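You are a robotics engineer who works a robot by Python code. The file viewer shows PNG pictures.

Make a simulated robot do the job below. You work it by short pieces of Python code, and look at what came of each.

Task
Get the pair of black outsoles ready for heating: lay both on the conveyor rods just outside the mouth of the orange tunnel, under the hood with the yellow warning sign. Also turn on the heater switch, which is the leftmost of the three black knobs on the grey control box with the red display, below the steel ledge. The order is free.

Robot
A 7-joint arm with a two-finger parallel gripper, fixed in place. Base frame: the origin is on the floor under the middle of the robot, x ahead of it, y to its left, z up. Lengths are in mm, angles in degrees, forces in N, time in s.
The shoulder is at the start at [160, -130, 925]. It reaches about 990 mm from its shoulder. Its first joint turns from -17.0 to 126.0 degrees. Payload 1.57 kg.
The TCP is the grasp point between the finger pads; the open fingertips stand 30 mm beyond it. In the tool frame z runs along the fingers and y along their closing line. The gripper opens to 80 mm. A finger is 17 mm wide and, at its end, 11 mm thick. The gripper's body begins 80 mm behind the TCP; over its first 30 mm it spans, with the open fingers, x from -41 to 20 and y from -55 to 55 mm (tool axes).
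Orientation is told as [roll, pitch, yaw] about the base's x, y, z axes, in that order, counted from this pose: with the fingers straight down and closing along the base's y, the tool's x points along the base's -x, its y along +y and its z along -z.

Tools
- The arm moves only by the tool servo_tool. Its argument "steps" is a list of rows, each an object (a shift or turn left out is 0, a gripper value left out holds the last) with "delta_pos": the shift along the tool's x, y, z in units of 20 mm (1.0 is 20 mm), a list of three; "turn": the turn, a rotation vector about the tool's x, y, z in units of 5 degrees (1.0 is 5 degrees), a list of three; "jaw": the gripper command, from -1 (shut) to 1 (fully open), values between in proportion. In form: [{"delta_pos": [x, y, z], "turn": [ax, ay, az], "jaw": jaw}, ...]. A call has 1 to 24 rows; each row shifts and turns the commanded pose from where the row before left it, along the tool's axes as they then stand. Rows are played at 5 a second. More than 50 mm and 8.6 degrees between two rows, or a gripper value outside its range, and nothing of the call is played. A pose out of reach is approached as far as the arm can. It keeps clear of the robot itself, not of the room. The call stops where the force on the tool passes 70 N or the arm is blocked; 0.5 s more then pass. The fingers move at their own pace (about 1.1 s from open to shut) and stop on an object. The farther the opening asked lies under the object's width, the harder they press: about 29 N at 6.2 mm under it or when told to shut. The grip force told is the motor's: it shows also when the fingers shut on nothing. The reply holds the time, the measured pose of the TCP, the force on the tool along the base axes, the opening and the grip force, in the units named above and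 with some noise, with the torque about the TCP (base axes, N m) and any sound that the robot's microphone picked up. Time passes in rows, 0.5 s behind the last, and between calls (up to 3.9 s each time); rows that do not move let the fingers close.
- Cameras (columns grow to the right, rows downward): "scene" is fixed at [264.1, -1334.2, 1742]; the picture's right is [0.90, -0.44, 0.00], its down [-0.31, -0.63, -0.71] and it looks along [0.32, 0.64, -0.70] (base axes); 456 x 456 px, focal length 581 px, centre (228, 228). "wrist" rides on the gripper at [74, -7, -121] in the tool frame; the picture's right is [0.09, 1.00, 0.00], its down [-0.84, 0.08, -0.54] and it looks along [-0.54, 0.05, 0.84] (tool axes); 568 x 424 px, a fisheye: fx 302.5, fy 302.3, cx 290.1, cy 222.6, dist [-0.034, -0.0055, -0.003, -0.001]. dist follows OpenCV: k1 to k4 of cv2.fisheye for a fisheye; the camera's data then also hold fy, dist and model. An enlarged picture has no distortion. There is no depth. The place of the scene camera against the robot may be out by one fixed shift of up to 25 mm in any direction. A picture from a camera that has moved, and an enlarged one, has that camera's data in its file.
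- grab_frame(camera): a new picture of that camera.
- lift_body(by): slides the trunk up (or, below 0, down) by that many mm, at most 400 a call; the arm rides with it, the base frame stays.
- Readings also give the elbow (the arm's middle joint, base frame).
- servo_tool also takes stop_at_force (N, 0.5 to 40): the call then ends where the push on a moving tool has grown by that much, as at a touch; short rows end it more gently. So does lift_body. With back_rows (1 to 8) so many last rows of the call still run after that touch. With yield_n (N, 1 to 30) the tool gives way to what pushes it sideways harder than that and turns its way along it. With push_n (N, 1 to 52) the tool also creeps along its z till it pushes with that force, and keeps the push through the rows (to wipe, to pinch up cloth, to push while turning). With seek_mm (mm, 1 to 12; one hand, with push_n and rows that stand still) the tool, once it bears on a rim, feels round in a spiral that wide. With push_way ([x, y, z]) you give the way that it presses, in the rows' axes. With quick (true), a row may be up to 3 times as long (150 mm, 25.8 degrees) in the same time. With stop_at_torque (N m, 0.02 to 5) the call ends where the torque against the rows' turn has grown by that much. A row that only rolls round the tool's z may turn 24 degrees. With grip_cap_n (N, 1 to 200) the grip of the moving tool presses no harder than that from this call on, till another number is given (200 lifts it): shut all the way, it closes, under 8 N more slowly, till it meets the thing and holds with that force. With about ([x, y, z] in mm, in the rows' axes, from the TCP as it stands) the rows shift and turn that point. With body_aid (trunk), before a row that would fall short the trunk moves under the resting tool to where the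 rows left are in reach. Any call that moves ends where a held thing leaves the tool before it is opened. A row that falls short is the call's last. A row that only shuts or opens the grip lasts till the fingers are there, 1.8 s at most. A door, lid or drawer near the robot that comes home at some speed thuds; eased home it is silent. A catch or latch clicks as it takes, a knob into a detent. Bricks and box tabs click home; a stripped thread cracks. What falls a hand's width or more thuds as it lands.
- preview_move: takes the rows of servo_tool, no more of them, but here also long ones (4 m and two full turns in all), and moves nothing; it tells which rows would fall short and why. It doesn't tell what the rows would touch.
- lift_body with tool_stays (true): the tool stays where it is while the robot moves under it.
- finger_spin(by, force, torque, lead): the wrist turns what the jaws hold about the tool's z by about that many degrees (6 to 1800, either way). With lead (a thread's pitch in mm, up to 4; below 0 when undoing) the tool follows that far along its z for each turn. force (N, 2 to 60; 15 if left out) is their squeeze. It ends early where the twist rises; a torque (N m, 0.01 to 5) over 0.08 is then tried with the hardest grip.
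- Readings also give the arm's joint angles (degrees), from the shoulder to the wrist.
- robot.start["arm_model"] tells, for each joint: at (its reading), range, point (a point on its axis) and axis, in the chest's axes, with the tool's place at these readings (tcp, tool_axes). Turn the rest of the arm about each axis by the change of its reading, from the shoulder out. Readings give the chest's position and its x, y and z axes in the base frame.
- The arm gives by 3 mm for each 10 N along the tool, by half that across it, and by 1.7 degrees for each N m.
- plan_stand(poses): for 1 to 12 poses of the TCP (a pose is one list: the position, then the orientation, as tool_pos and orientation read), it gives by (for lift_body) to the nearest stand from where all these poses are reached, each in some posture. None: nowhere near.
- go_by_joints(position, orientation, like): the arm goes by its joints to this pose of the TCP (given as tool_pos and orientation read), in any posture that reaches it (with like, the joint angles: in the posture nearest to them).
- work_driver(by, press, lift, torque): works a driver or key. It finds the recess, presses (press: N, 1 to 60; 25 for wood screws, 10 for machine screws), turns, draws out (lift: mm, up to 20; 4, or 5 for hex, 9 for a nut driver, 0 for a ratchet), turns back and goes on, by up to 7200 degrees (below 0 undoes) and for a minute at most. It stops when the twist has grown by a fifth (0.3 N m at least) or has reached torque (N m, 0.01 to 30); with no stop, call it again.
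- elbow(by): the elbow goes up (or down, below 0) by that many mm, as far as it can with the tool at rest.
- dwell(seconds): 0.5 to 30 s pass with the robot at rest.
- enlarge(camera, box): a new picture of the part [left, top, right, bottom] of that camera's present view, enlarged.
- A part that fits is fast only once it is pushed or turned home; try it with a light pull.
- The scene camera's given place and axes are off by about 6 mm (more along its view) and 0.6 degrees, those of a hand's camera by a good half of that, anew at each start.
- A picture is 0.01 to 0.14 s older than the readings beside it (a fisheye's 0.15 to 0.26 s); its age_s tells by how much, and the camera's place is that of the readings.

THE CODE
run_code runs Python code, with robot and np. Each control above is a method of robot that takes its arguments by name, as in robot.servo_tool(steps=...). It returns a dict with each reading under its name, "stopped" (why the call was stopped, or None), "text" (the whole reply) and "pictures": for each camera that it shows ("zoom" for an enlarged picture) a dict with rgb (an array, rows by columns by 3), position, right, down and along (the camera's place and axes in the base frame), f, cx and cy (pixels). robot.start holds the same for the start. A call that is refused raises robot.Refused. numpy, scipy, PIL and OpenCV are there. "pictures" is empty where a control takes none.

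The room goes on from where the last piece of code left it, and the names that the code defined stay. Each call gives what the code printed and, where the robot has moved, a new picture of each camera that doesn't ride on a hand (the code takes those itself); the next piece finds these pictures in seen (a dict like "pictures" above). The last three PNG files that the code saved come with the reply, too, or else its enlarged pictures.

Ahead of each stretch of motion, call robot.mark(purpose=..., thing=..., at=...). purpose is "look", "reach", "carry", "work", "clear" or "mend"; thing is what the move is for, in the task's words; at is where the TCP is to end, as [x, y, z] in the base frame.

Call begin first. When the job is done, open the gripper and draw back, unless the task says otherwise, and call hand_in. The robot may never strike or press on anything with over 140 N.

Request:
begin()

```text
The code runs in /workdir/runs/start0.
clock: 0.0
tool_pos: [512.7, 12.3, 952.3]
orientation: [0.0, 0.0, 0.1]
force: [-0.1, -0.5, -0.2]
torque: [-0.01, -0.01, 0.0]
finger_gap: 79.9
grasp_force: 0.0
joint angles: [2.7, 2.1, 25.2, 118.7, -1.1, 59.4, 23.1]
elbow: [210.0, -116.1, 1323.8]
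trunk travel left (down, up): [-500.0, 290.0]
chest position: [160.7, 0.8, 924.3]
chest axes: [[1.0, -0.0002, -0.0004], [0.0002, 1.0, -0.0003], [0.0004, 0.0003, 1.0]]
at 0 s; pictures: scene
```

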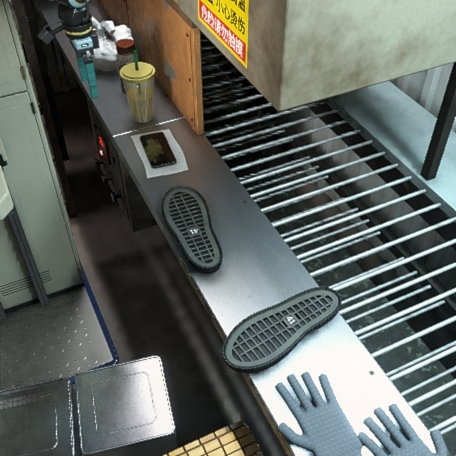

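```python
import json
from PIL import Image
s=robot.start
for k,v in s.items():
    if k!='pictures': print(k, v)
for k,v in s['pictures'].items():
    print(k,{a:b for a,b in v.items() if a!='rgb'})
r=robot.grab_frame(camera='wrist')
print(r['text'])
w=r['pictures']['wrist']
print({a:b for a,b in w.items() if a!='rgb'})
Image.fromarray(w['rgb']).resize((1136,848),Image.LANCZOS).save('w0.png')
r=robot.enlarge(camera='scene',box=[0,0,456,456])
print(r['text'])
z=r['pictures']['zoom']
print(z['rgb'].shape)
Image.fromarray(z['rgb']).save('s0.png')
```

```text
stopped None
text clock: 0.0
tool_pos: [512.7, 12.3, 952.3]
orientation: [0.0, 0.0, 0.1]
force: [-0.1, -0.5, -0.2]
torque: [-0.01, -0.01, 0.0]
finger_gap: 79.9
grasp_force: 0.0
joint angles: [2.7, 2.1, 25.2, 118.7, -1.1, 59.4, 23.1]
elbow: [210.0, -116.1, 1323.8]
trunk travel left (down, up): [-500.0, 290.0]
chest position: [160.7, 0.8, 924.3]
chest axes: [[1.0, -0.0002, -0.0004], [0.0002, 1.0, -0.0003], [0.0004, 0.0003, 1.0]]
clock 0.0
tool_pos [512.7, 12.3, 952.3]
orientation [0.0, 0.0, 0.1]
force [-0.1, -0.5, -0.2]
torque [-0.01, -0.01, 0.0]
finger_gap 79.9
grasp_force 0.0
joint angles [2.7, 2.1, 25.2, 118.7, -1.1, 59.4, 23.1]
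elbow [210.0, -116.1, 1323.8]
trunk travel left (down, up) [-500.0, 290.0]
chest position [160.7, 0.8, 924.3]
chest axes [[1.0, -0.0002, -0.0004], [0.0002, 1.0, -0.0003], [0.0004, 0.0003, 1.0]]
arm_model {'at': [2.71, 2.1, 25.25, 118.67, -1.05, 59.45, 23.05], 'range': [[-15.0, 124.0], [-18.0, 155.0], [-147.0, 147.0], [2.0, 147.0], [-164.0, 164.0], [-115.0, 115.0], [-172.0, 172.0]], 'point': [[-0.3, -130.2, -99.6], [-0.3, -130.3, 0.4], [4.0, -130.5, 121.2], [50.3, -116.1, 401.7], [159.4, -70.5, 377.2], [351.9, 11.5, 253.8], [351.9, 11.5, 183.8]], 'axis': [[0.0004, 0.0003, -1.0], [0.0473, 0.9989, 0.0003], [0.0362, -0.002, 0.9993], [-0.383, 0.9236, 0.0158], [0.7925, 0.3373, -0.5081], [-0.3917, 0.9201, -0.0001], [0.0003, 0.0, -1.0]], 'slides': [False, False, False, False, False, False, False], 'tcp': [352.0, 11.5, 28.8], 'tool_axes': [[-1.0, -0.0001, -0.0003], [-0.0001, 1.0, 0.0], [0.0003, 0.0, -1.0]]}
scene {'position': array([  264.1, -1334.2,  1742. ]), 'right': array([ 0.8968, -0.4425,  0.    ]), 'down': array([-0.3099, -0.6281, -0.7137]), 'along': array([ 0.3158,  0.6401, -0.7004]), 'f': 581.2, 'cx': 228.0, 'cy': 228.0, 'age_s': 0.108}
wrist {'position': array([ 439.2,    5.9, 1073.7]), 'right': array([-9.160e-02,  9.958e-01,  1.000e-04]), 'down': array([0.8368, 0.0769, 0.542 ]), 'along': array([ 0.5397,  0.0497, -0.8403]), 'f': 302.5, 'cx': 290.1, 'cy': 222.6, 'fy': 302.3, 'dist': array([-0.034 , -0.0055, -0.003 , -0.001 ]), 'model': 'fisheye', 'age_s': 0.212}
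taken
{'position': array([ 439.2,    5.9, 1073.7]), 'right': array([-9.160e-02,  9.958e-01,  1.000e-04]), 'down': array([0.8368, 0.0769, 0.542 ]), 'along': array([ 0.5397,  0.0497, -0.8403]), 'f': 302.5, 'cx': 290.1, 'cy': 222.6, 'fy': 302.3, 'dist': array([-0.034 , -0.0055, -0.003 , -0.001 ]), 'model': 'fisheye', 'age_s': 0.212}
1.00 times; it has an f, cx and cy of its own
(456, 456, 3)
at 0 s; pictures: w0.png, s0.png
```

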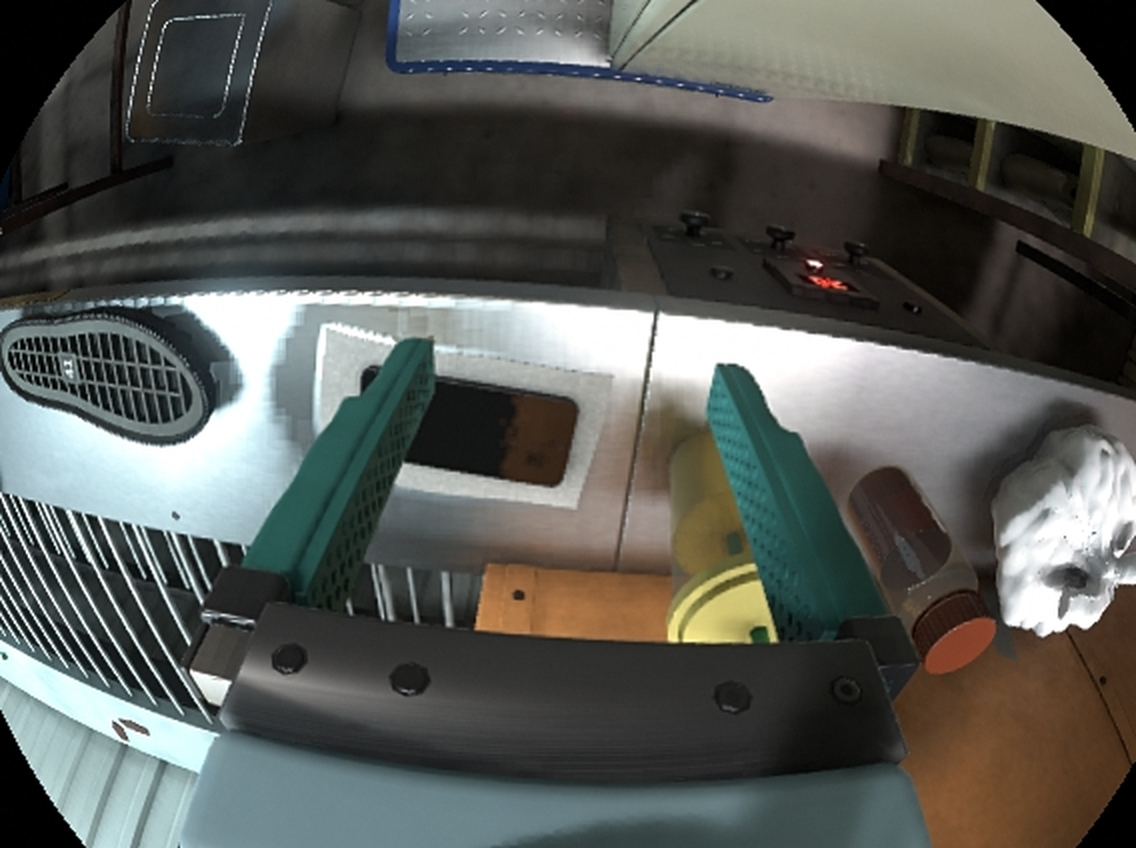

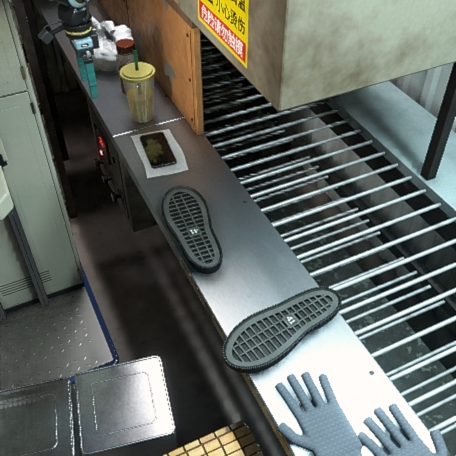

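```python
import cv2
def zoom(cam,box,name,scale=2):
    r=robot.enlarge(camera=cam,box=box)
    z=r['pictures']['zoom']
    print(name,r['text'],z['rgb'].shape,{a:b for a,b in z.items() if a!='rgb'})
    im=Image.fromarray(z['rgb'])
    im=im.resize((im.width*scale,im.height*scale),Image.LANCZOS)
    im.save(name+'.png')
    return z
S0=robot.start['pictures']['scene']; W0=w
z1=zoom('scene',[60,90,190,220],'z1')
z2=zoom('scene',[130,160,260,290],'z2')
z3=zoom('wrist',[300,80,480,180],'z3')
```

```text
z1 3.51 times; it has an f, cx and cy of its own (456, 456, 3) {'position': array([  264.1, -1334.2,  1742. ]), 'right': array([ 0.8968, -0.4425,  0.    ]), 'down': array([-0.3099, -0.6281, -0.7137]), 'along': array([ 0.3158,  0.6401, -0.7004]), 'f': 2038.8, 'cx': 589.3, 'cy': 484.1, 'age_s': 0.108}
z2 3.51 times; it has an f, cx and cy of its own (456, 456, 3) {'position': array([  264.1, -1334.2,  1742. ]), 'right': array([ 0.8968, -0.4425,  0.    ]), 'down': array([-0.3099, -0.6281, -0.7137]), 'along': array([ 0.3158,  0.6401, -0.7004]), 'f': 2038.8, 'cx': 343.8, 'cy': 238.5, 'age_s': 0.108}
z3 2.35 times; it has an f, cx and cy of its own (568, 568, 3) {'position': array([ 439.2,    5.9, 1073.7]), 'right': array([-9.160e-02,  9.958e-01,  1.000e-04]), 'down': array([0.8368, 0.0769, 0.542 ]), 'along': array([ 0.5397,  0.0497, -0.8403]), 'f': 710.7, 'cx': -23.7, 'cy': 556.6, 'age_s': 0.212}
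at 0 s; pictures: z1.png, z2.png, z3.png
```

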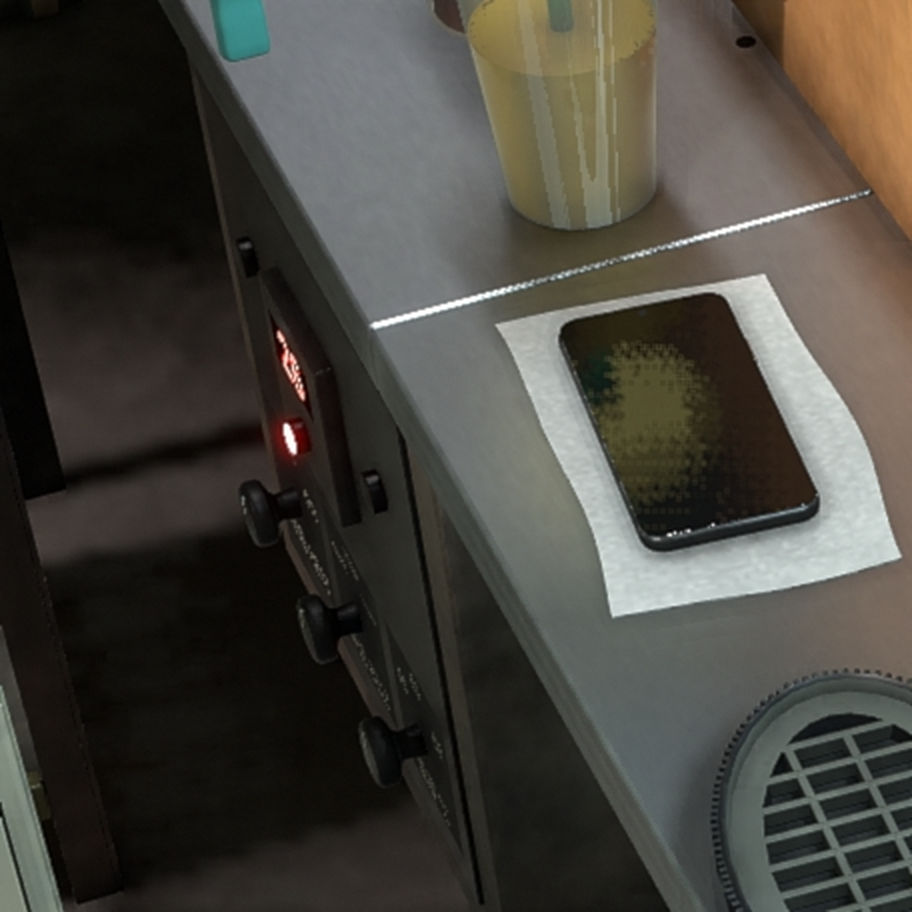

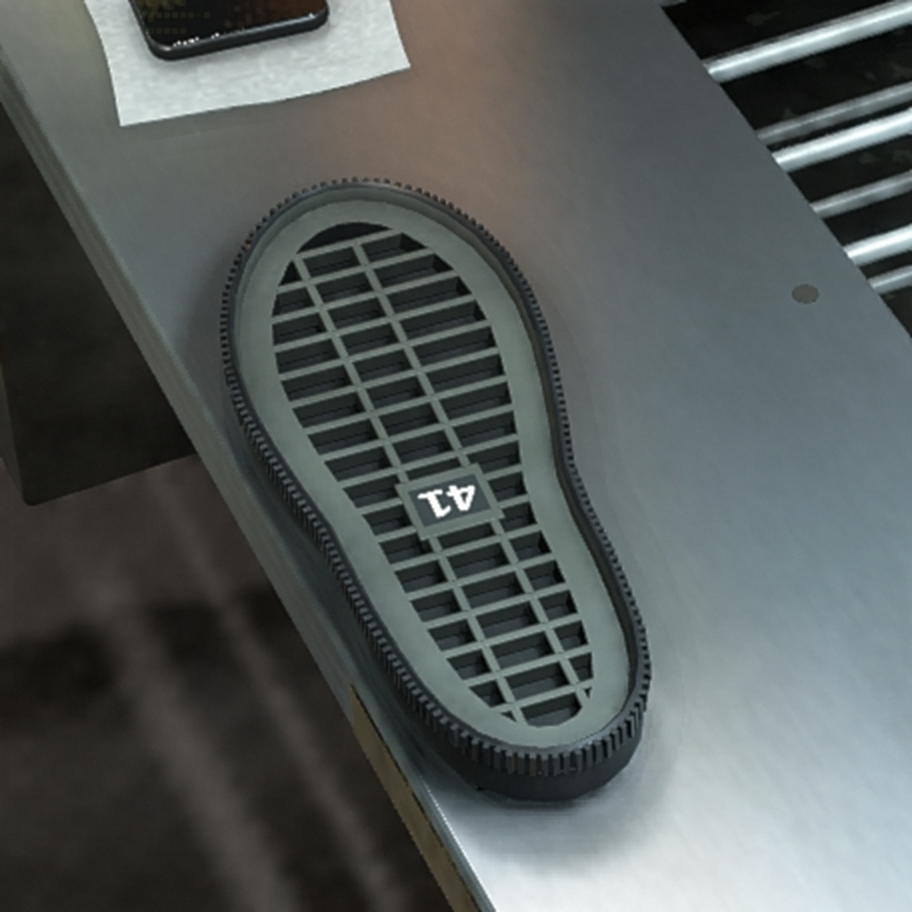

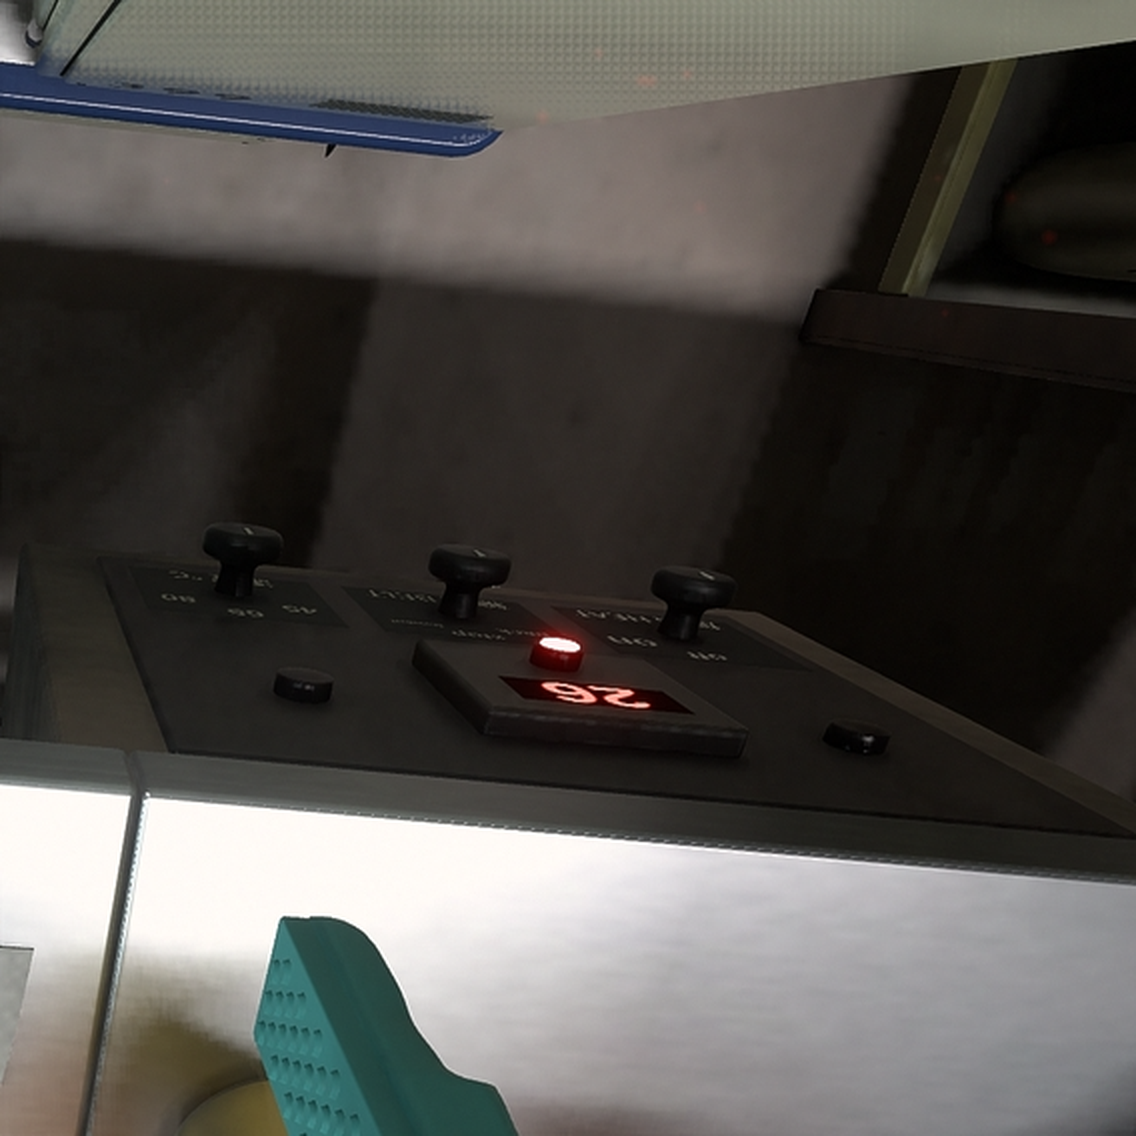

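```python
Z1,Z2,Z3=z1,z2,z3
Z4=zoom('wrist',[380,105,460,150],'z4')
Image.open('z4.png').rotate(180).save('z4.png')
Z5=zoom('scene',[215,255,355,395],'z5')
Z6=zoom('scene',[85,130,145,210],'z6')
```

```text
z4 5.04 times; it has an f, cx and cy of its own (568, 568, 3) {'position': array([ 439.2,    5.9, 1073.7]), 'right': array([-9.160e-02,  9.958e-01,  1.000e-04]), 'down': array([0.8368, 0.0769, 0.542 ]), 'along': array([ 0.5397,  0.0497, -0.8403]), 'f': 1524.4, 'cx': -479.0, 'cy': 839.5, 'age_s': 0.212}
z5 3.26 times; it has an f, cx and cy of its own (456, 456, 3) {'position': array([  264.1, -1334.2,  1742. ]), 'right': array([ 0.8968, -0.4425,  0.    ]), 'down': array([-0.3099, -0.6281, -0.7137]), 'along': array([ 0.3158,  0.6401, -0.7004]), 'f': 1893.1, 'cx': 42.3, 'cy': -87.9, 'age_s': 0.108}
z6 5.70 times; it has an f, cx and cy of its own (456, 456, 3) {'position': array([  264.1, -1334.2,  1742. ]), 'right': array([ 0.8968, -0.4425,  0.    ]), 'down': array([-0.3099, -0.6281, -0.7137]), 'along': array([ 0.3158,  0.6401, -0.7004]), 'f': 3313.0, 'cx': 872.1, 'cy': 558.6, 'age_s': 0.108}
at 0 s; pictures: z4.png, z5.png, z6.png
```

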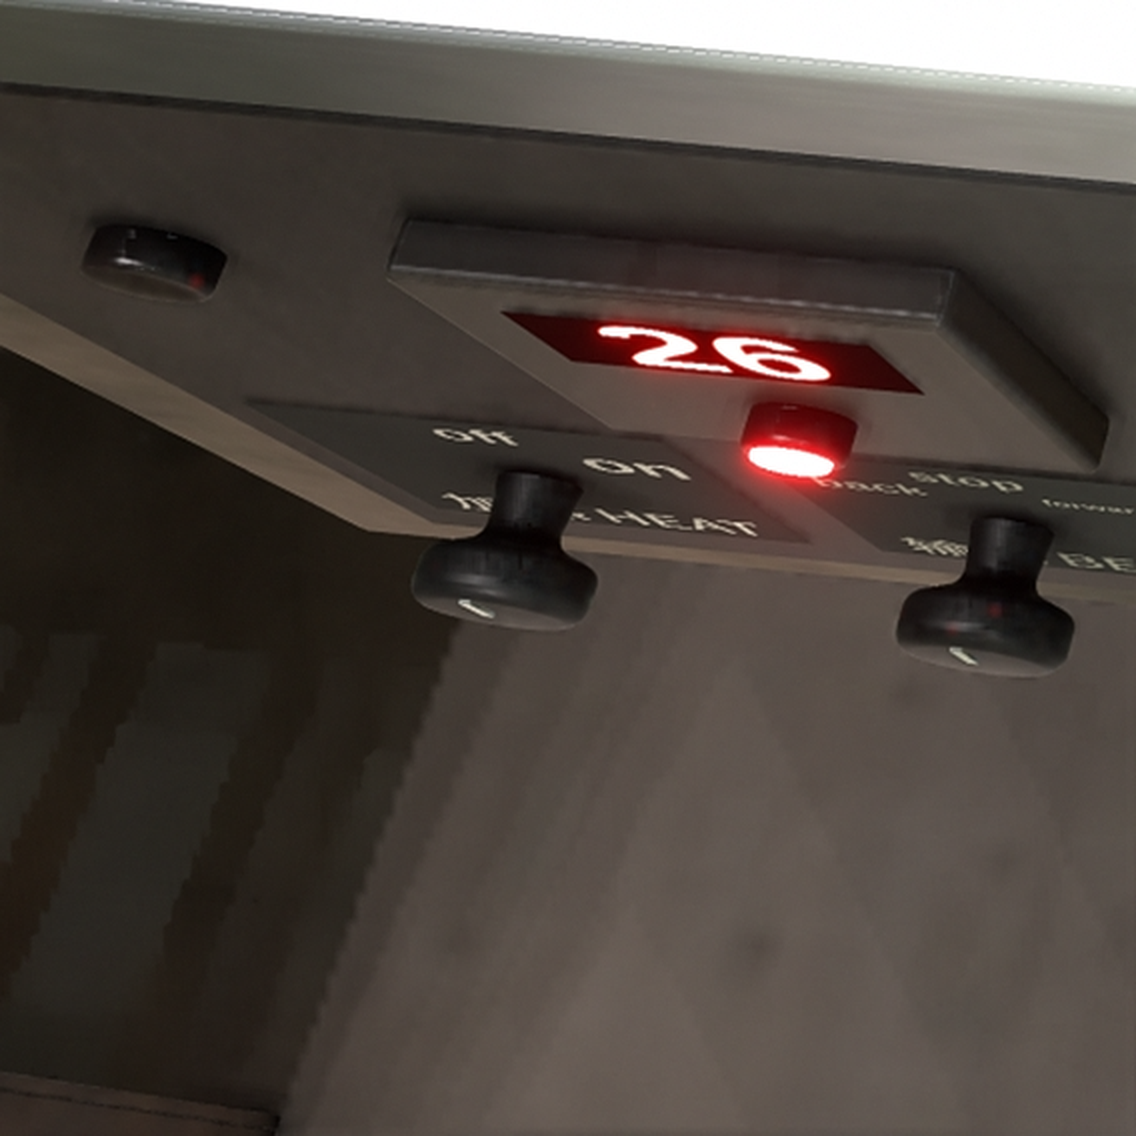

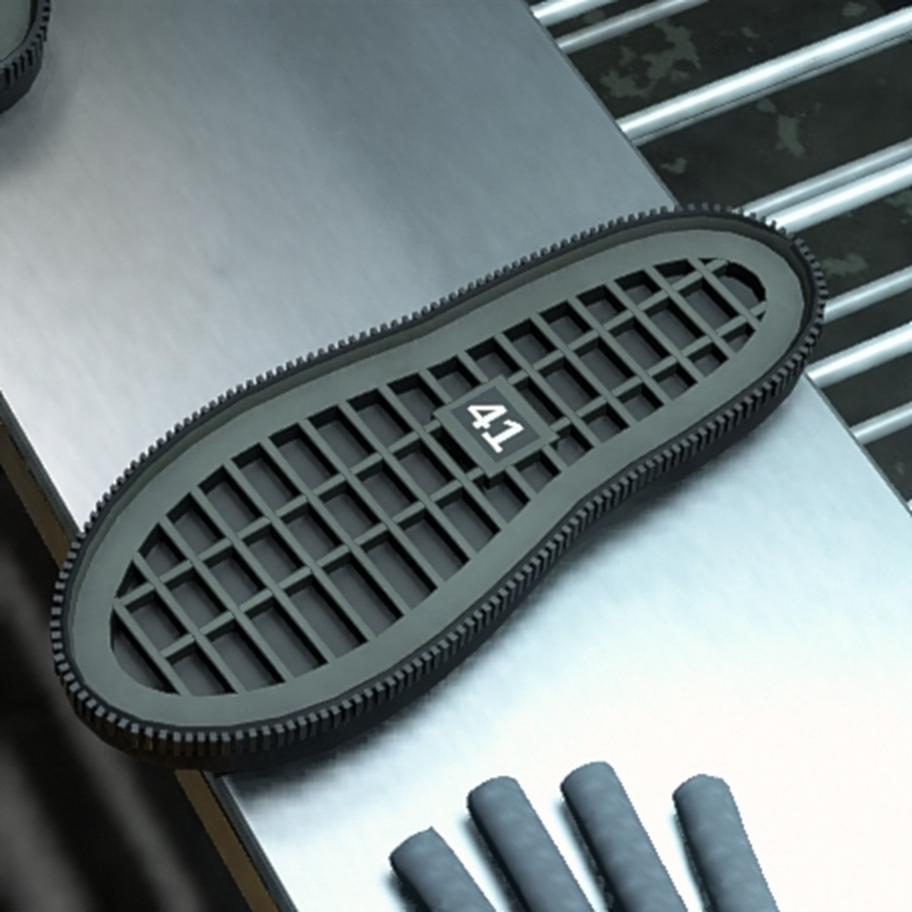

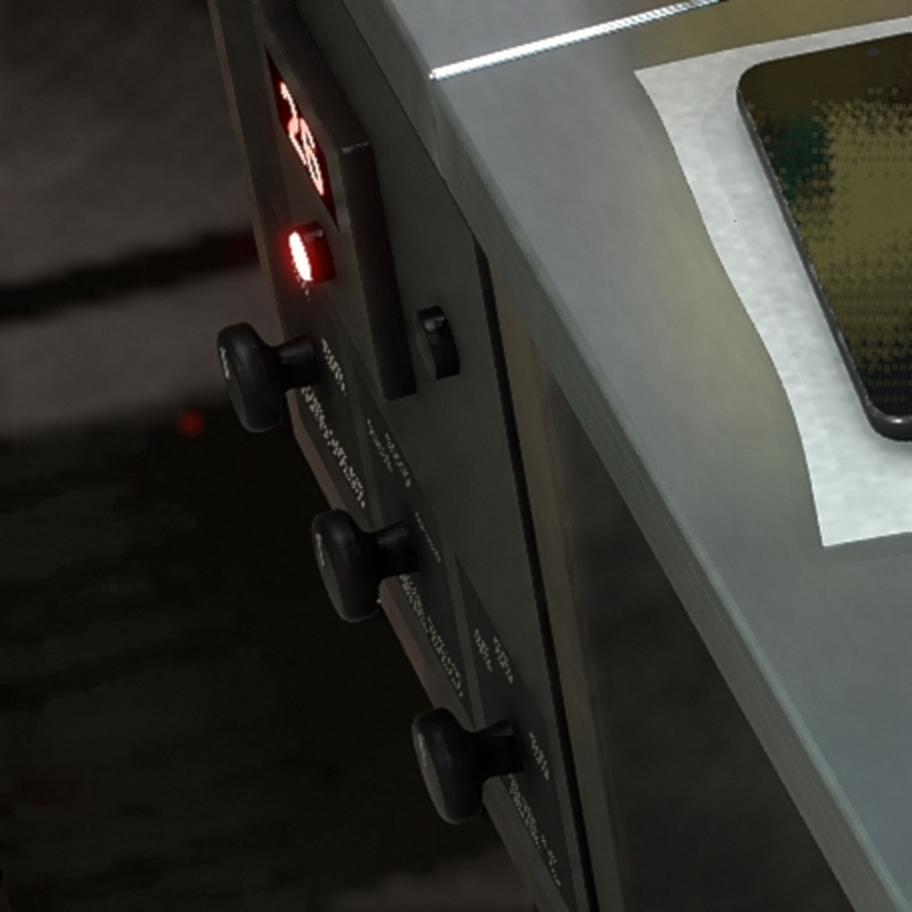

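```python
def ray(c,u,v,s=1):
    u=(u+0.5)/s-0.5; v=(v+0.5)/s-0.5
    if c.get('model')=='fisheye':
        K=np.array([[c['f'],0,c['cx']],[0,c['fy'],c['cy']],[0,0,1]])
        x=(u-c['cx'])/c['f']; y=(v-c['cy'])/c['fy']
        td=np.hypot(x,y); t=td; k=c['dist']
        for i in range(20):
            t=td/(1+k[0]*t**2+k[1]*t**4+k[2]*t**6+k[3]*t**8)
        d=np.array([np.sin(t)*x/td,np.sin(t)*y/td,np.cos(t)])
    else:
        d=np.array([(u-c['cx'])/c['f'],(v-c['cy'])/c['f'],1.])
    D=d[0]*np.array(c['right'])+d[1]*np.array(c['down'])+d[2]*np.array(c['along'])
    return np.array(c['position'],float),D/np.linalg.norm(D)
def tri(*rays):
    A=np.zeros((3,3));b=np.zeros(3)
    for p,d in rays:
        M=np.eye(3)-np.outer(d,d);A+=M;b+=M@p
    X=np.linalg.solve(A,b)
    return X.round(1),[round(float(np.linalg.norm((np.eye(3)-np.outer(d,d))@(X-p))),1) for p,d in rays]
def onz(r,z):
    p,d=r; return (p+d*(z-p[2])/d[2]).round(1)
def onx(r,x):
    p,d=r; return (p+d*(x-p[0])/d[0]).round(1)
def ony(r,y):
    p,d=r; return (p+d*(y-p[1])/d[1]).round(1)
def proj(c,X):
    X=np.array(X,float)-c['position']
    d=np.array([X@c['right'],X@c['down'],X@c['along']])
    if c.get('model')=='fisheye':
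        r=np.hypot(d[0],d[1]); t=np.arctan2(r,d[2]);k=c['dist']
        td=t*(1+k[0]*t**2+k[1]*t**4+k[2]*t**6+k[3]*t**8)
        return np.array([c['cx']+c['f']*td*d[0]/r,c['cy']+c['fy']*td*d[1]/r])
    return np.array([c['cx']+c['f']*d[0]/d[2],c['cy']+c['f']*d[1]/d[2]])
print('knob',tri(ray(Z6,232,378,2),ray(Z4,1136-500,1136-612,2)))
print('knob2',tri(ray(Z6,327,565,2),ray(Z4,1136-982,1136-662,2)))
print('lamp',tri(ray(Z6,300,256,2),ray(Z4,1136-790,1136-460,2)))
print('seam',tri(ray(Z1,372,326,2),ray(Z3,146,793,2)))
print('paper',tri(ray(Z1,497,324,2),ray(W0,612,376,2)))
print('paper',tri(ray(Z1,765,275,2),ray(W0,577,507,2)))
print('paper',tri(ray(Z1,612,616,2),ray(W0,322,324,2)))
print('hole',tri(ray(Z2,805,294,2),ray(W0,176,516,2)))
print('41',tri(ray(Z2,447,501,2),ray(W0,69,366,2)))
Z7=zoom('wrist',[0,130,130,260],'z7')
Z8=zoom('scene',[40,0,170,130],'z8')
Z9=zoom('scene',[170,0,400,230],'z9')
```

```text
knob (array([548.9, 311.9, 481.9]), [10.7, 10.7])
knob2 (array([549.8, 223.3, 473.2]), [10.6, 10.6])
lamp (array([558.7, 222.6, 584.2]), [11.1, 11.1])
seam (array([568.9,  64.5, 742.8]), [12.6, 12.6])
paper (array([615.5,  41.7, 741.3]), [13.7, 13.7])
paper (array([731.7,  31.9, 731.3]), [15.8, 15.8])
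paper (array([ 594. , -148.3,  734.9]), [13.0, 13.0])
hole (array([ 792.3, -343.9,  723.3]), [12.4, 12.4])
41 (array([ 621.8, -402.7,  746.8]), [10.3, 10.3])
z7 1.69 times; it has an f, cx and cy of its own (568, 568, 3) {'position': array([ 439.2,    5.9, 1073.7]), 'right': array([-9.160e-02,  9.958e-01,  1.000e-04]), 'down': array([0.8368, 0.0769, 0.542 ]), 'along': array([ 0.5397,  0.0497, -0.8403]), 'f': 512.0, 'cx': 872.0, 'cy': 370.7, 'age_s': 0.212}
z8 3.51 times; it has an f, cx and cy of its own (456, 456, 3) {'position': array([  264.1, -1334.2,  1742. ]), 'right': array([ 0.8968, -0.4425,  0.    ]), 'down': array([-0.3099, -0.6281, -0.7137]), 'along': array([ 0.3158,  0.6401, -0.7004]), 'f': 2038.8, 'cx': 659.4, 'cy': 799.8, 'age_s': 0.108}
z9 1.98 times; it has an f, cx and cy of its own (456, 456, 3) {'position': array([  264.1, -1334.2,  1742. ]), 'right': array([ 0.8968, -0.4425,  0.    ]), 'down': array([-0.3099, -0.6281, -0.7137]), 'along': array([ 0.3158,  0.6401, -0.7004]), 'f': 1152.3, 'cx': 115.0, 'cy': 452.0, 'age_s': 0.108}
at 0 s; pictures: z7.png, z8.png, z9.png
```

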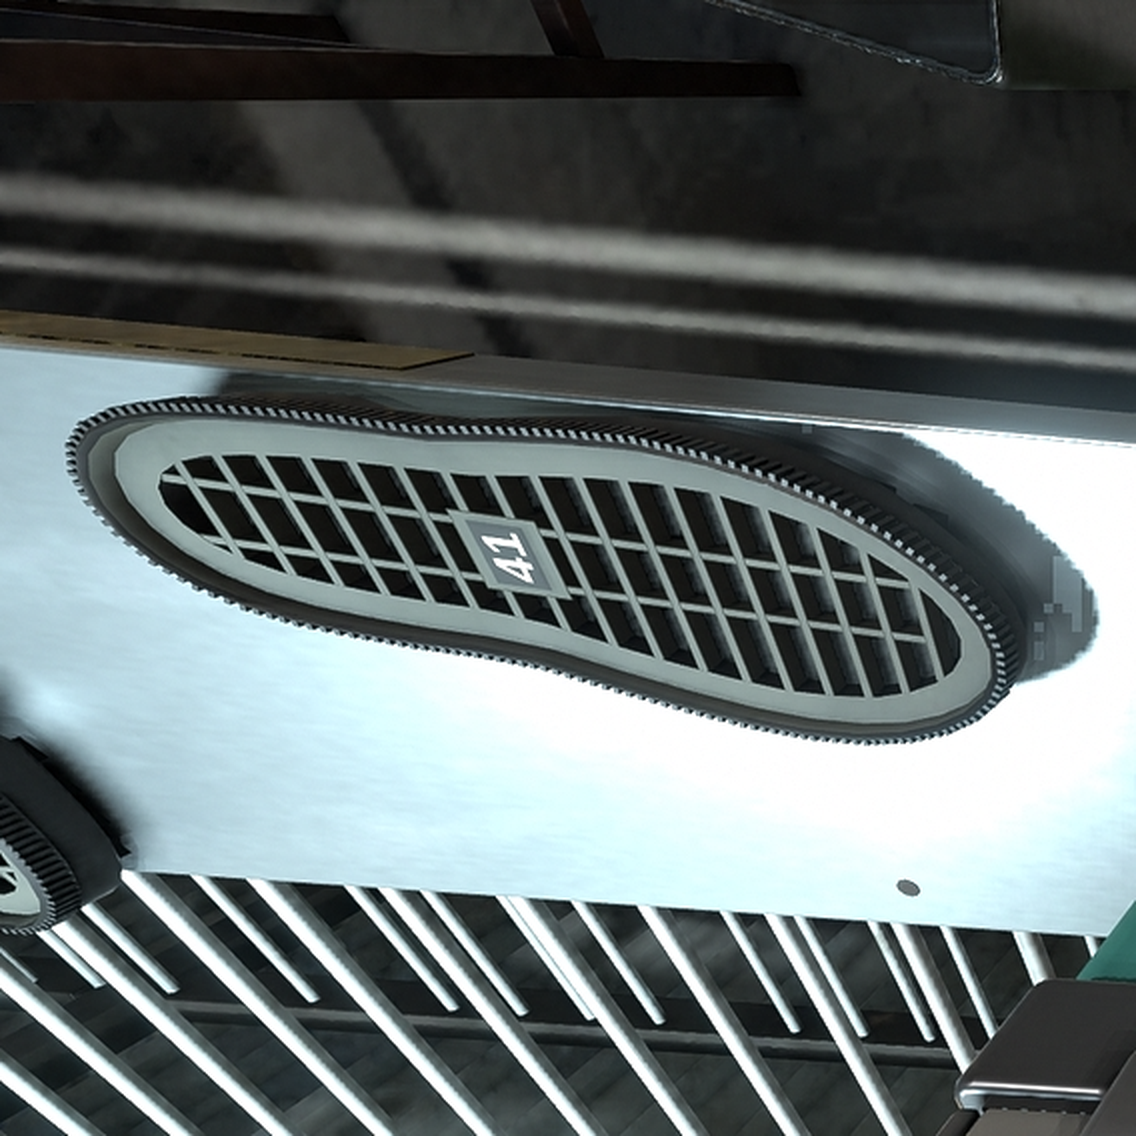

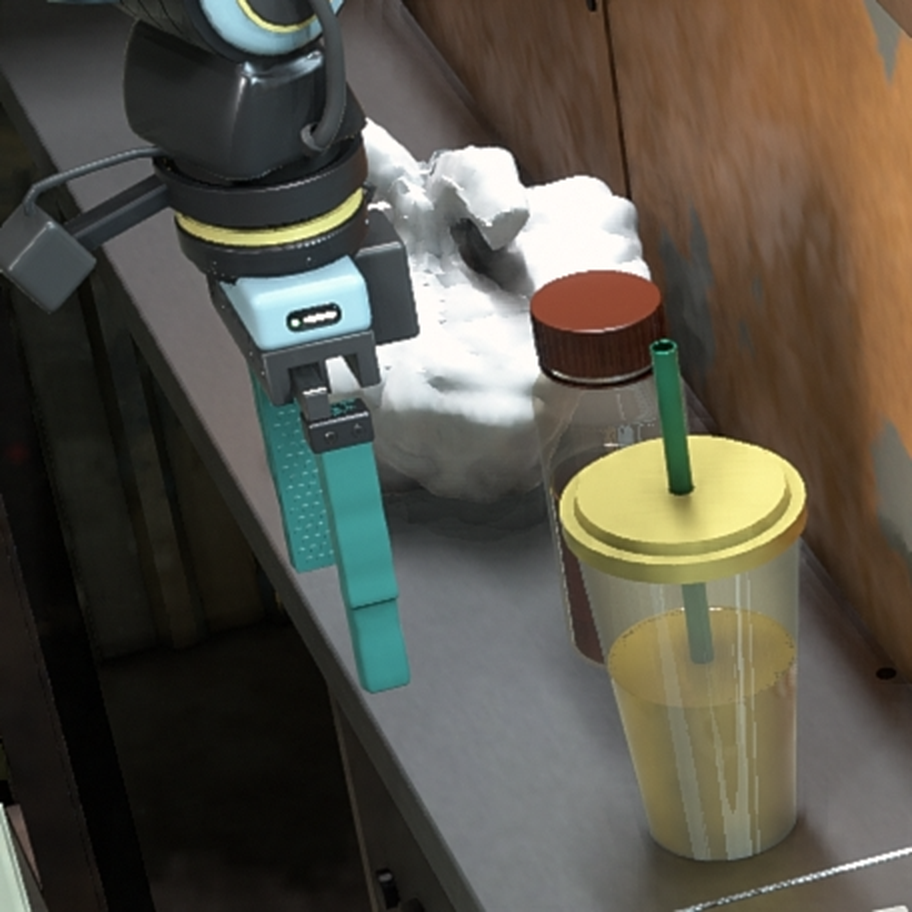

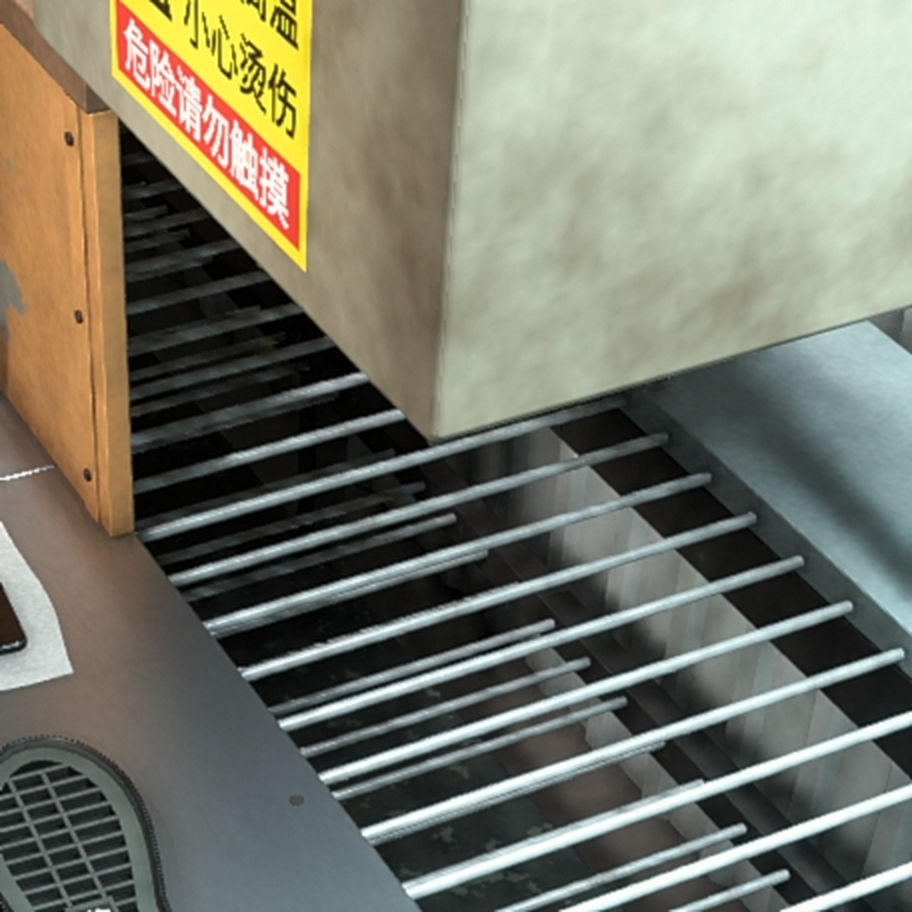

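```python
for n,X in dict(nearL=[512.7-8.5,-38.7,922.3],nearR=[512.7+8.5,-38.7,922.3],farL=[512.7-8.5,52.3,922.3],cam=[439.2,5.9,1073.7]).items():
    print(n,proj(Z8,X)*2+0.5)
for n,X in dict(a=[512.7-8.5,-38.7,922.3],b=[512.7-8.5,-27.7,922.3],c=[512.7+8.5,-27.7,922.3],d=[512.7-8.5,52.3,922.3],e=[512.7-8.5,63.3,922.3],f=[512.7+8.5,52.3,922.3]).items():
    print(n,proj(W0,X)*2+0.5, proj(Z3,X)*2+0.5)
Z10=zoom('scene',[60,40,136,116],'z10')
Z11=zoom('wrist',[180,150,400,320],'z11')
Z12=zoom('wrist',[0,220,200,424],'z12')
```

```text
nearL [332.59565501 764.58759756]
nearR [378.03854532 753.1387557 ]
farL [263.18149231 644.65060341]
cam [ 32.21247834 363.05348913]
a [399.12199017 333.7009762 ] [-494.24100475  837.59331215]
b [437.13000814 335.62060271] [-395.79055498  846.01821993]
c [438.13411696 389.99422404] [-389.9743492   979.55944472]
d [724.38346614 359.70018546] [300.5401121  905.60679131]
e [760.7676155  363.95913028] [393.66362484 913.57584588]
f [712.82712407 411.99588875] [ 269.46034323 1032.94672073]
z10 6.00 times; it has an f, cx and cy of its own (456, 456, 3) {'position': array([  264.1, -1334.2,  1742. ]), 'right': array([ 0.8968, -0.4425,  0.    ]), 'down': array([-0.3099, -0.6281, -0.7137]), 'along': array([ 0.3158,  0.6401, -0.7004]), 'f': 3487.4, 'cx': 1008.0, 'cy': 1128.0, 'age_s': 0.108}
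z11 2.35 times; it has an f, cx and cy of its own (568, 568, 3) {'position': array([ 439.2,    5.9, 1073.7]), 'right': array([-9.160e-02,  9.958e-01,  1.000e-04]), 'down': array([0.8368, 0.0769, 0.542 ]), 'along': array([ 0.5397,  0.0497, -0.8403]), 'f': 711.4, 'cx': 284.0, 'cy': 250.0, 'age_s': 0.212}
z12 0.87 times; it has an f, cx and cy of its own (568, 568, 3) {'position': array([ 439.2,    5.9, 1073.7]), 'right': array([-9.160e-02,  9.958e-01,  1.000e-04]), 'down': array([0.8368, 0.0769, 0.542 ]), 'along': array([ 0.5397,  0.0497, -0.8403]), 'f': 263.2, 'cx': 564.1, 'cy': 3.5, 'age_s': 0.212}
at 0 s; pictures: z10.png, z11.png, z12.png
```

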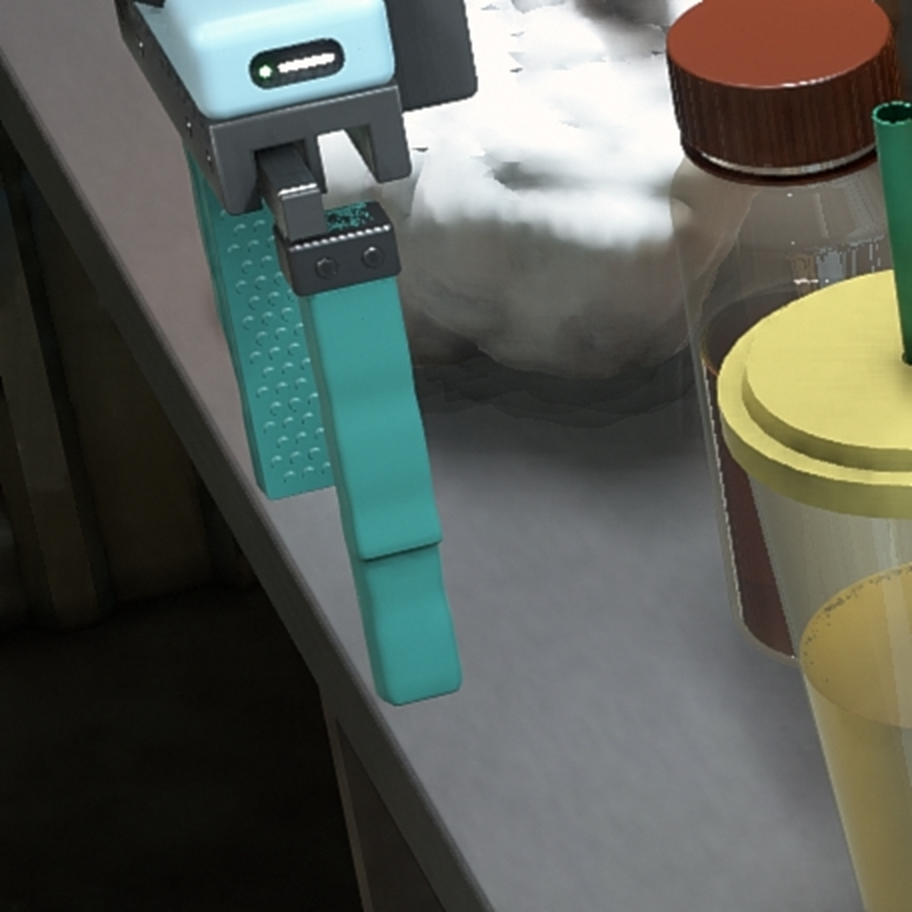

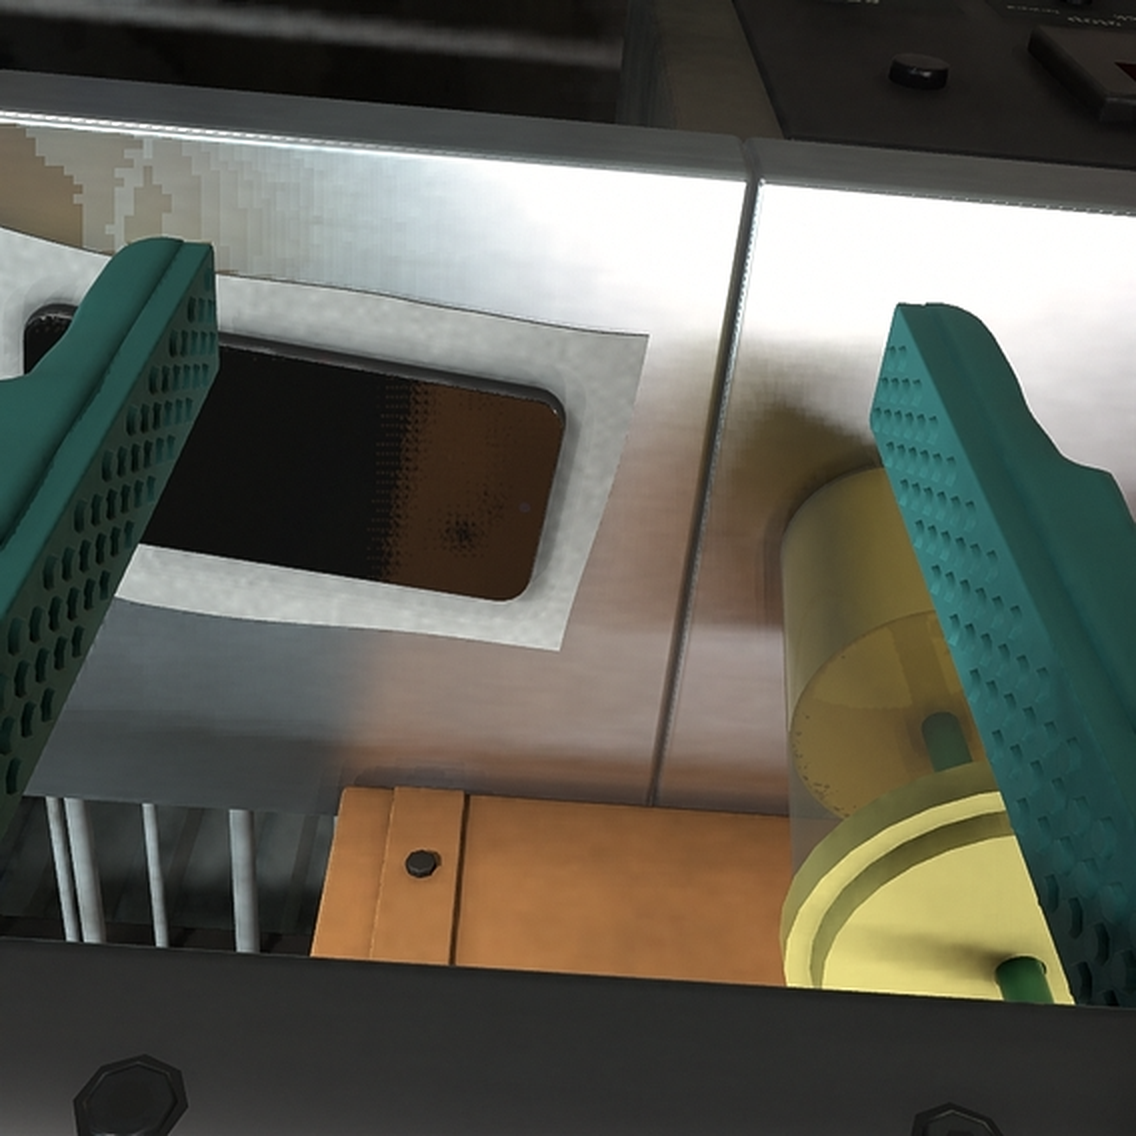

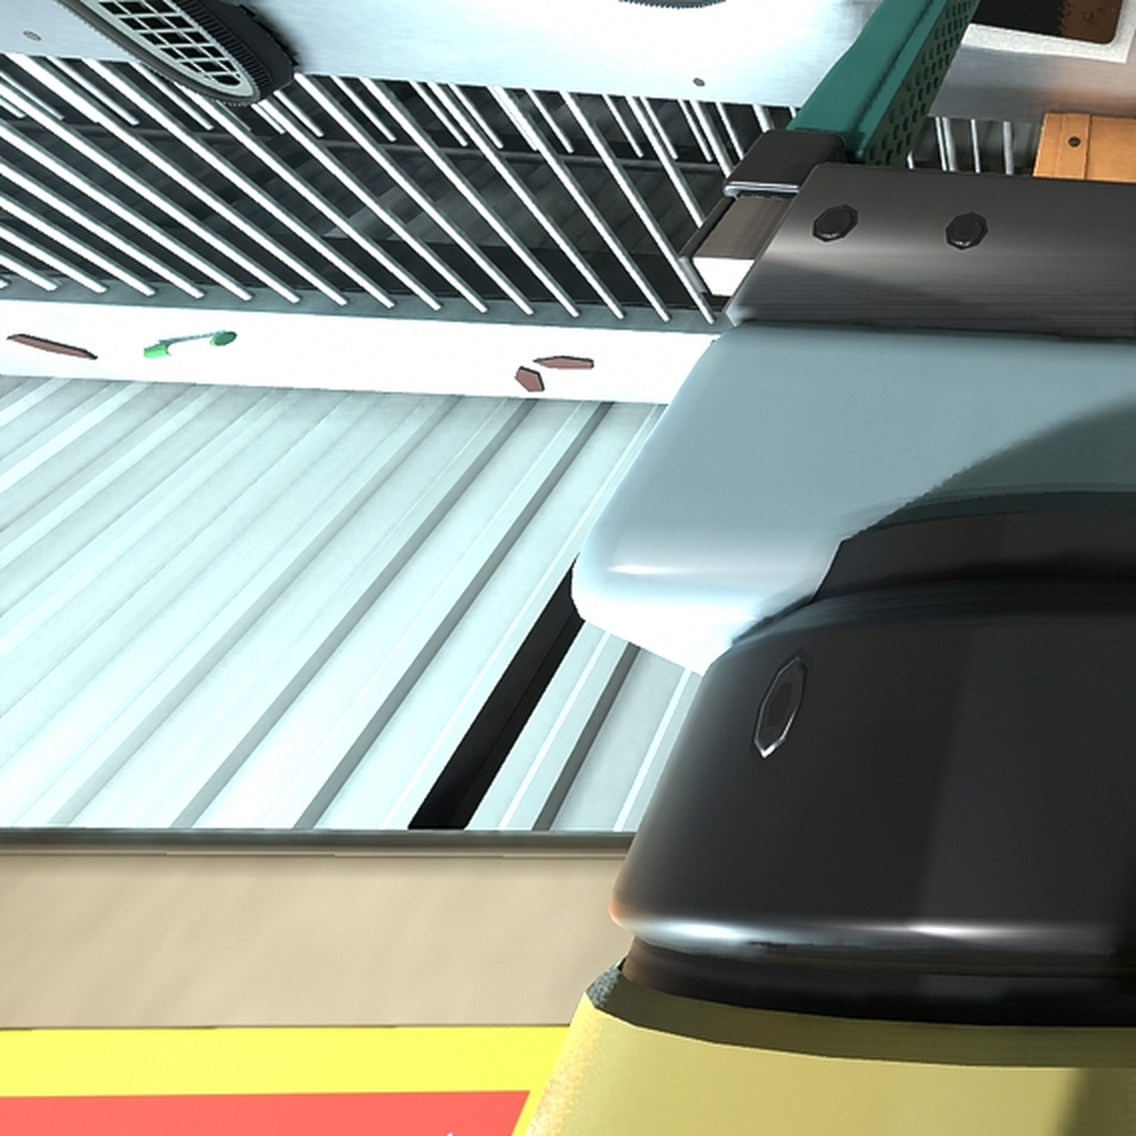

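```python
from scipy.optimize import least_squares
from scipy.spatial.transform import Rotation as Rot
def axes(c): return np.array([c['right'],c['down'],c['along']],float).T
def adj(c,dp,dr,local=False):
    c=dict(c); A=axes(c)
    if local:
        c['position']=np.array(c['position'])+A@dp; A=A@Rot.from_rotvec(np.radians(dr)).as_matrix()
    else:
        c['position']=np.array(c['position'])+dp; A=Rot.from_rotvec(np.radians(dr)).as_matrix()@A
    c['right'],c['down'],c['along']=A.T
    return c
obs={ # name: list of (kind,cam,u,v,scale)
'seamL':[('s',Z1,372,326,2),('w',Z11,762,181,2)],
'seamR':[('s',Z1,870,193,2),('w',Z11,655,805,2)],
'p1':[('s',Z1,497,324,2),('w',Z11,649,335,2)],
'p2':[('s',Z1,765,275,2),('w',Z11,559,651,2)],
'p3':[('s',Z1,612,616,2),('w',W0,322,324,2)],
'hole':[('s',Z2,805,294,2),('w',Z7,908,887,2)],
'41a':[('s',Z2,447,501,2),('w',Z7,508,558,2)],
'bolt':[('s',Z9,87,475,2),('w',Z11,421,863,2)],
'lamp':[('s',Z6,300,256,2),('w',Z4,346,676,2)],
'knob':[('s',Z6,225,364,2),('w',Z4,1136-477,1136-608,2)],
'knob2':[('s',Z6,320,550,2),('w',Z4,1136-962,1136-656,2)],
'cap':[('s',Z8,597,303,2),('w',W0,958,642,2)],
'disp':[('s',Z6,343,148,2),('w',Z4,198,816,2)],
}
fixed=[('w',Z11,214,243,2,[504.2,-27.7,922.3]),('w',Z11,219,372,2,[521.2,-27.7,922.3]),
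('w',Z11,897,304,2,[504.2,52.3,922.3]),('w',Z11,870,424,2,[521.2,52.3,922.3]),
('s',Z10,268,499,2,[504.2,52.3,922.3]),('s',Z10,427,699,2,[512.7,-35,922.3])]
flat=['seamL','seamR','p1','p2','p3','hole']
def C(kind,c,p):
    return adj(c,p[0:3],p[3:6]) if kind=='s' else adj(c,p[6:9],p[9:12],True)
def angres(c,u,v,s,X):
    o,d=ray(c,u,v,s); e=X-o; e/=np.linalg.norm(e)
    return np.cross(d,e)
def solve(obs,fixed,flat,verbose=True):
    names=list(obs)
    X0=[tri(*[ray(*o[1:]) for o in obs[n]])[0] for n in names]
    def res(p):
        r=list(p[0:3]/15)+list(p[3:6]/0.45)+list(p[6:9]/2.5)+list(p[9:12]/0.3)
        X=p[13:].reshape(-1,3)
        for n,x in zip(names,X):
            for k,c,u,v,s in obs[n]:
                r+=list(angres(C(k,c,p),u,v,s,x)/(0.0008 if k=='s' else 0.002))
            if n in flat: r.append((x[2]-p[12])/0.7)
        for k,c,u,v,s,x in fixed:
            r+=list(angres(C(k,c,p),u,v,s,np.array(x))/(0.001 if k=='s' else 0.006))
        return np.array(r)
    o=least_squares(res,np.r_[np.zeros(12),740,np.ravel(X0)])
    p=o.x
    cov=np.linalg.inv(o.jac.T@o.jac); sd=np.sqrt(np.diag(cov))
    P=dict(zip(names,p[13:].reshape(-1,3)))
    if verbose:
        print('cost',o.cost,'\n',p[:13].round(2),'\n',sd[:13].round(2))
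        for i,n in enumerate(names): print(n,P[n].round(1),sd[13+3*i:16+3*i].round(1))
    return p[:13],P
par,P=solve(obs,fixed,flat)
```

```text
cost 12.312016047721942 
 [-8.2100e+00  1.4770e+01 -9.4400e+00 -8.0000e-01 -1.0000e-02  3.7000e-01
  1.1000e+00 -6.4000e-01 -3.1900e+00 -7.0000e-02  1.0000e-01  9.0000e-02
  7.1792e+02] 
 [ 7.06 10.82  9.95  0.24  0.24  0.25  0.86  0.88  1.47  0.23  0.22  0.21
  2.83]
seamL [563.8  70.  717.7] [1.5 1.5 2.9]
seamR [789.4  69.9 717.9] [3.3 2.  2.9]
p1 [610.7  46.2 718. ] [1.8 1.4 2.9]
p2 [724.8  31.  718. ] [2.7 1.6 2.9]
p3 [ 586.5 -153.1  718.3] [1.7 1.7 2.8]
hole [ 782.1 -346.9  717.5] [3.4 3.2 2.9]
41a [ 614.4 -408.9  740.1] [2.4 3.5 3. ]
bolt [782.5  -8.  758.5] [3.2 1.7 2.9]
lamp [556.5 246.5 537.1] [2.5 4.3 6.4]
knob [546.9 350.7 424.7] [3.  6.5 8.8]
knob2 [546.2 248.  427.6] [2.7 4.6 7.7]
cap [691.8 276.1 881. ] [3.5 4.3 2.9]
disp [564.7 200.5 604.3] [2.2 3.4 5.3]
at 0 s; pictures: none, as the robot has not moved
```

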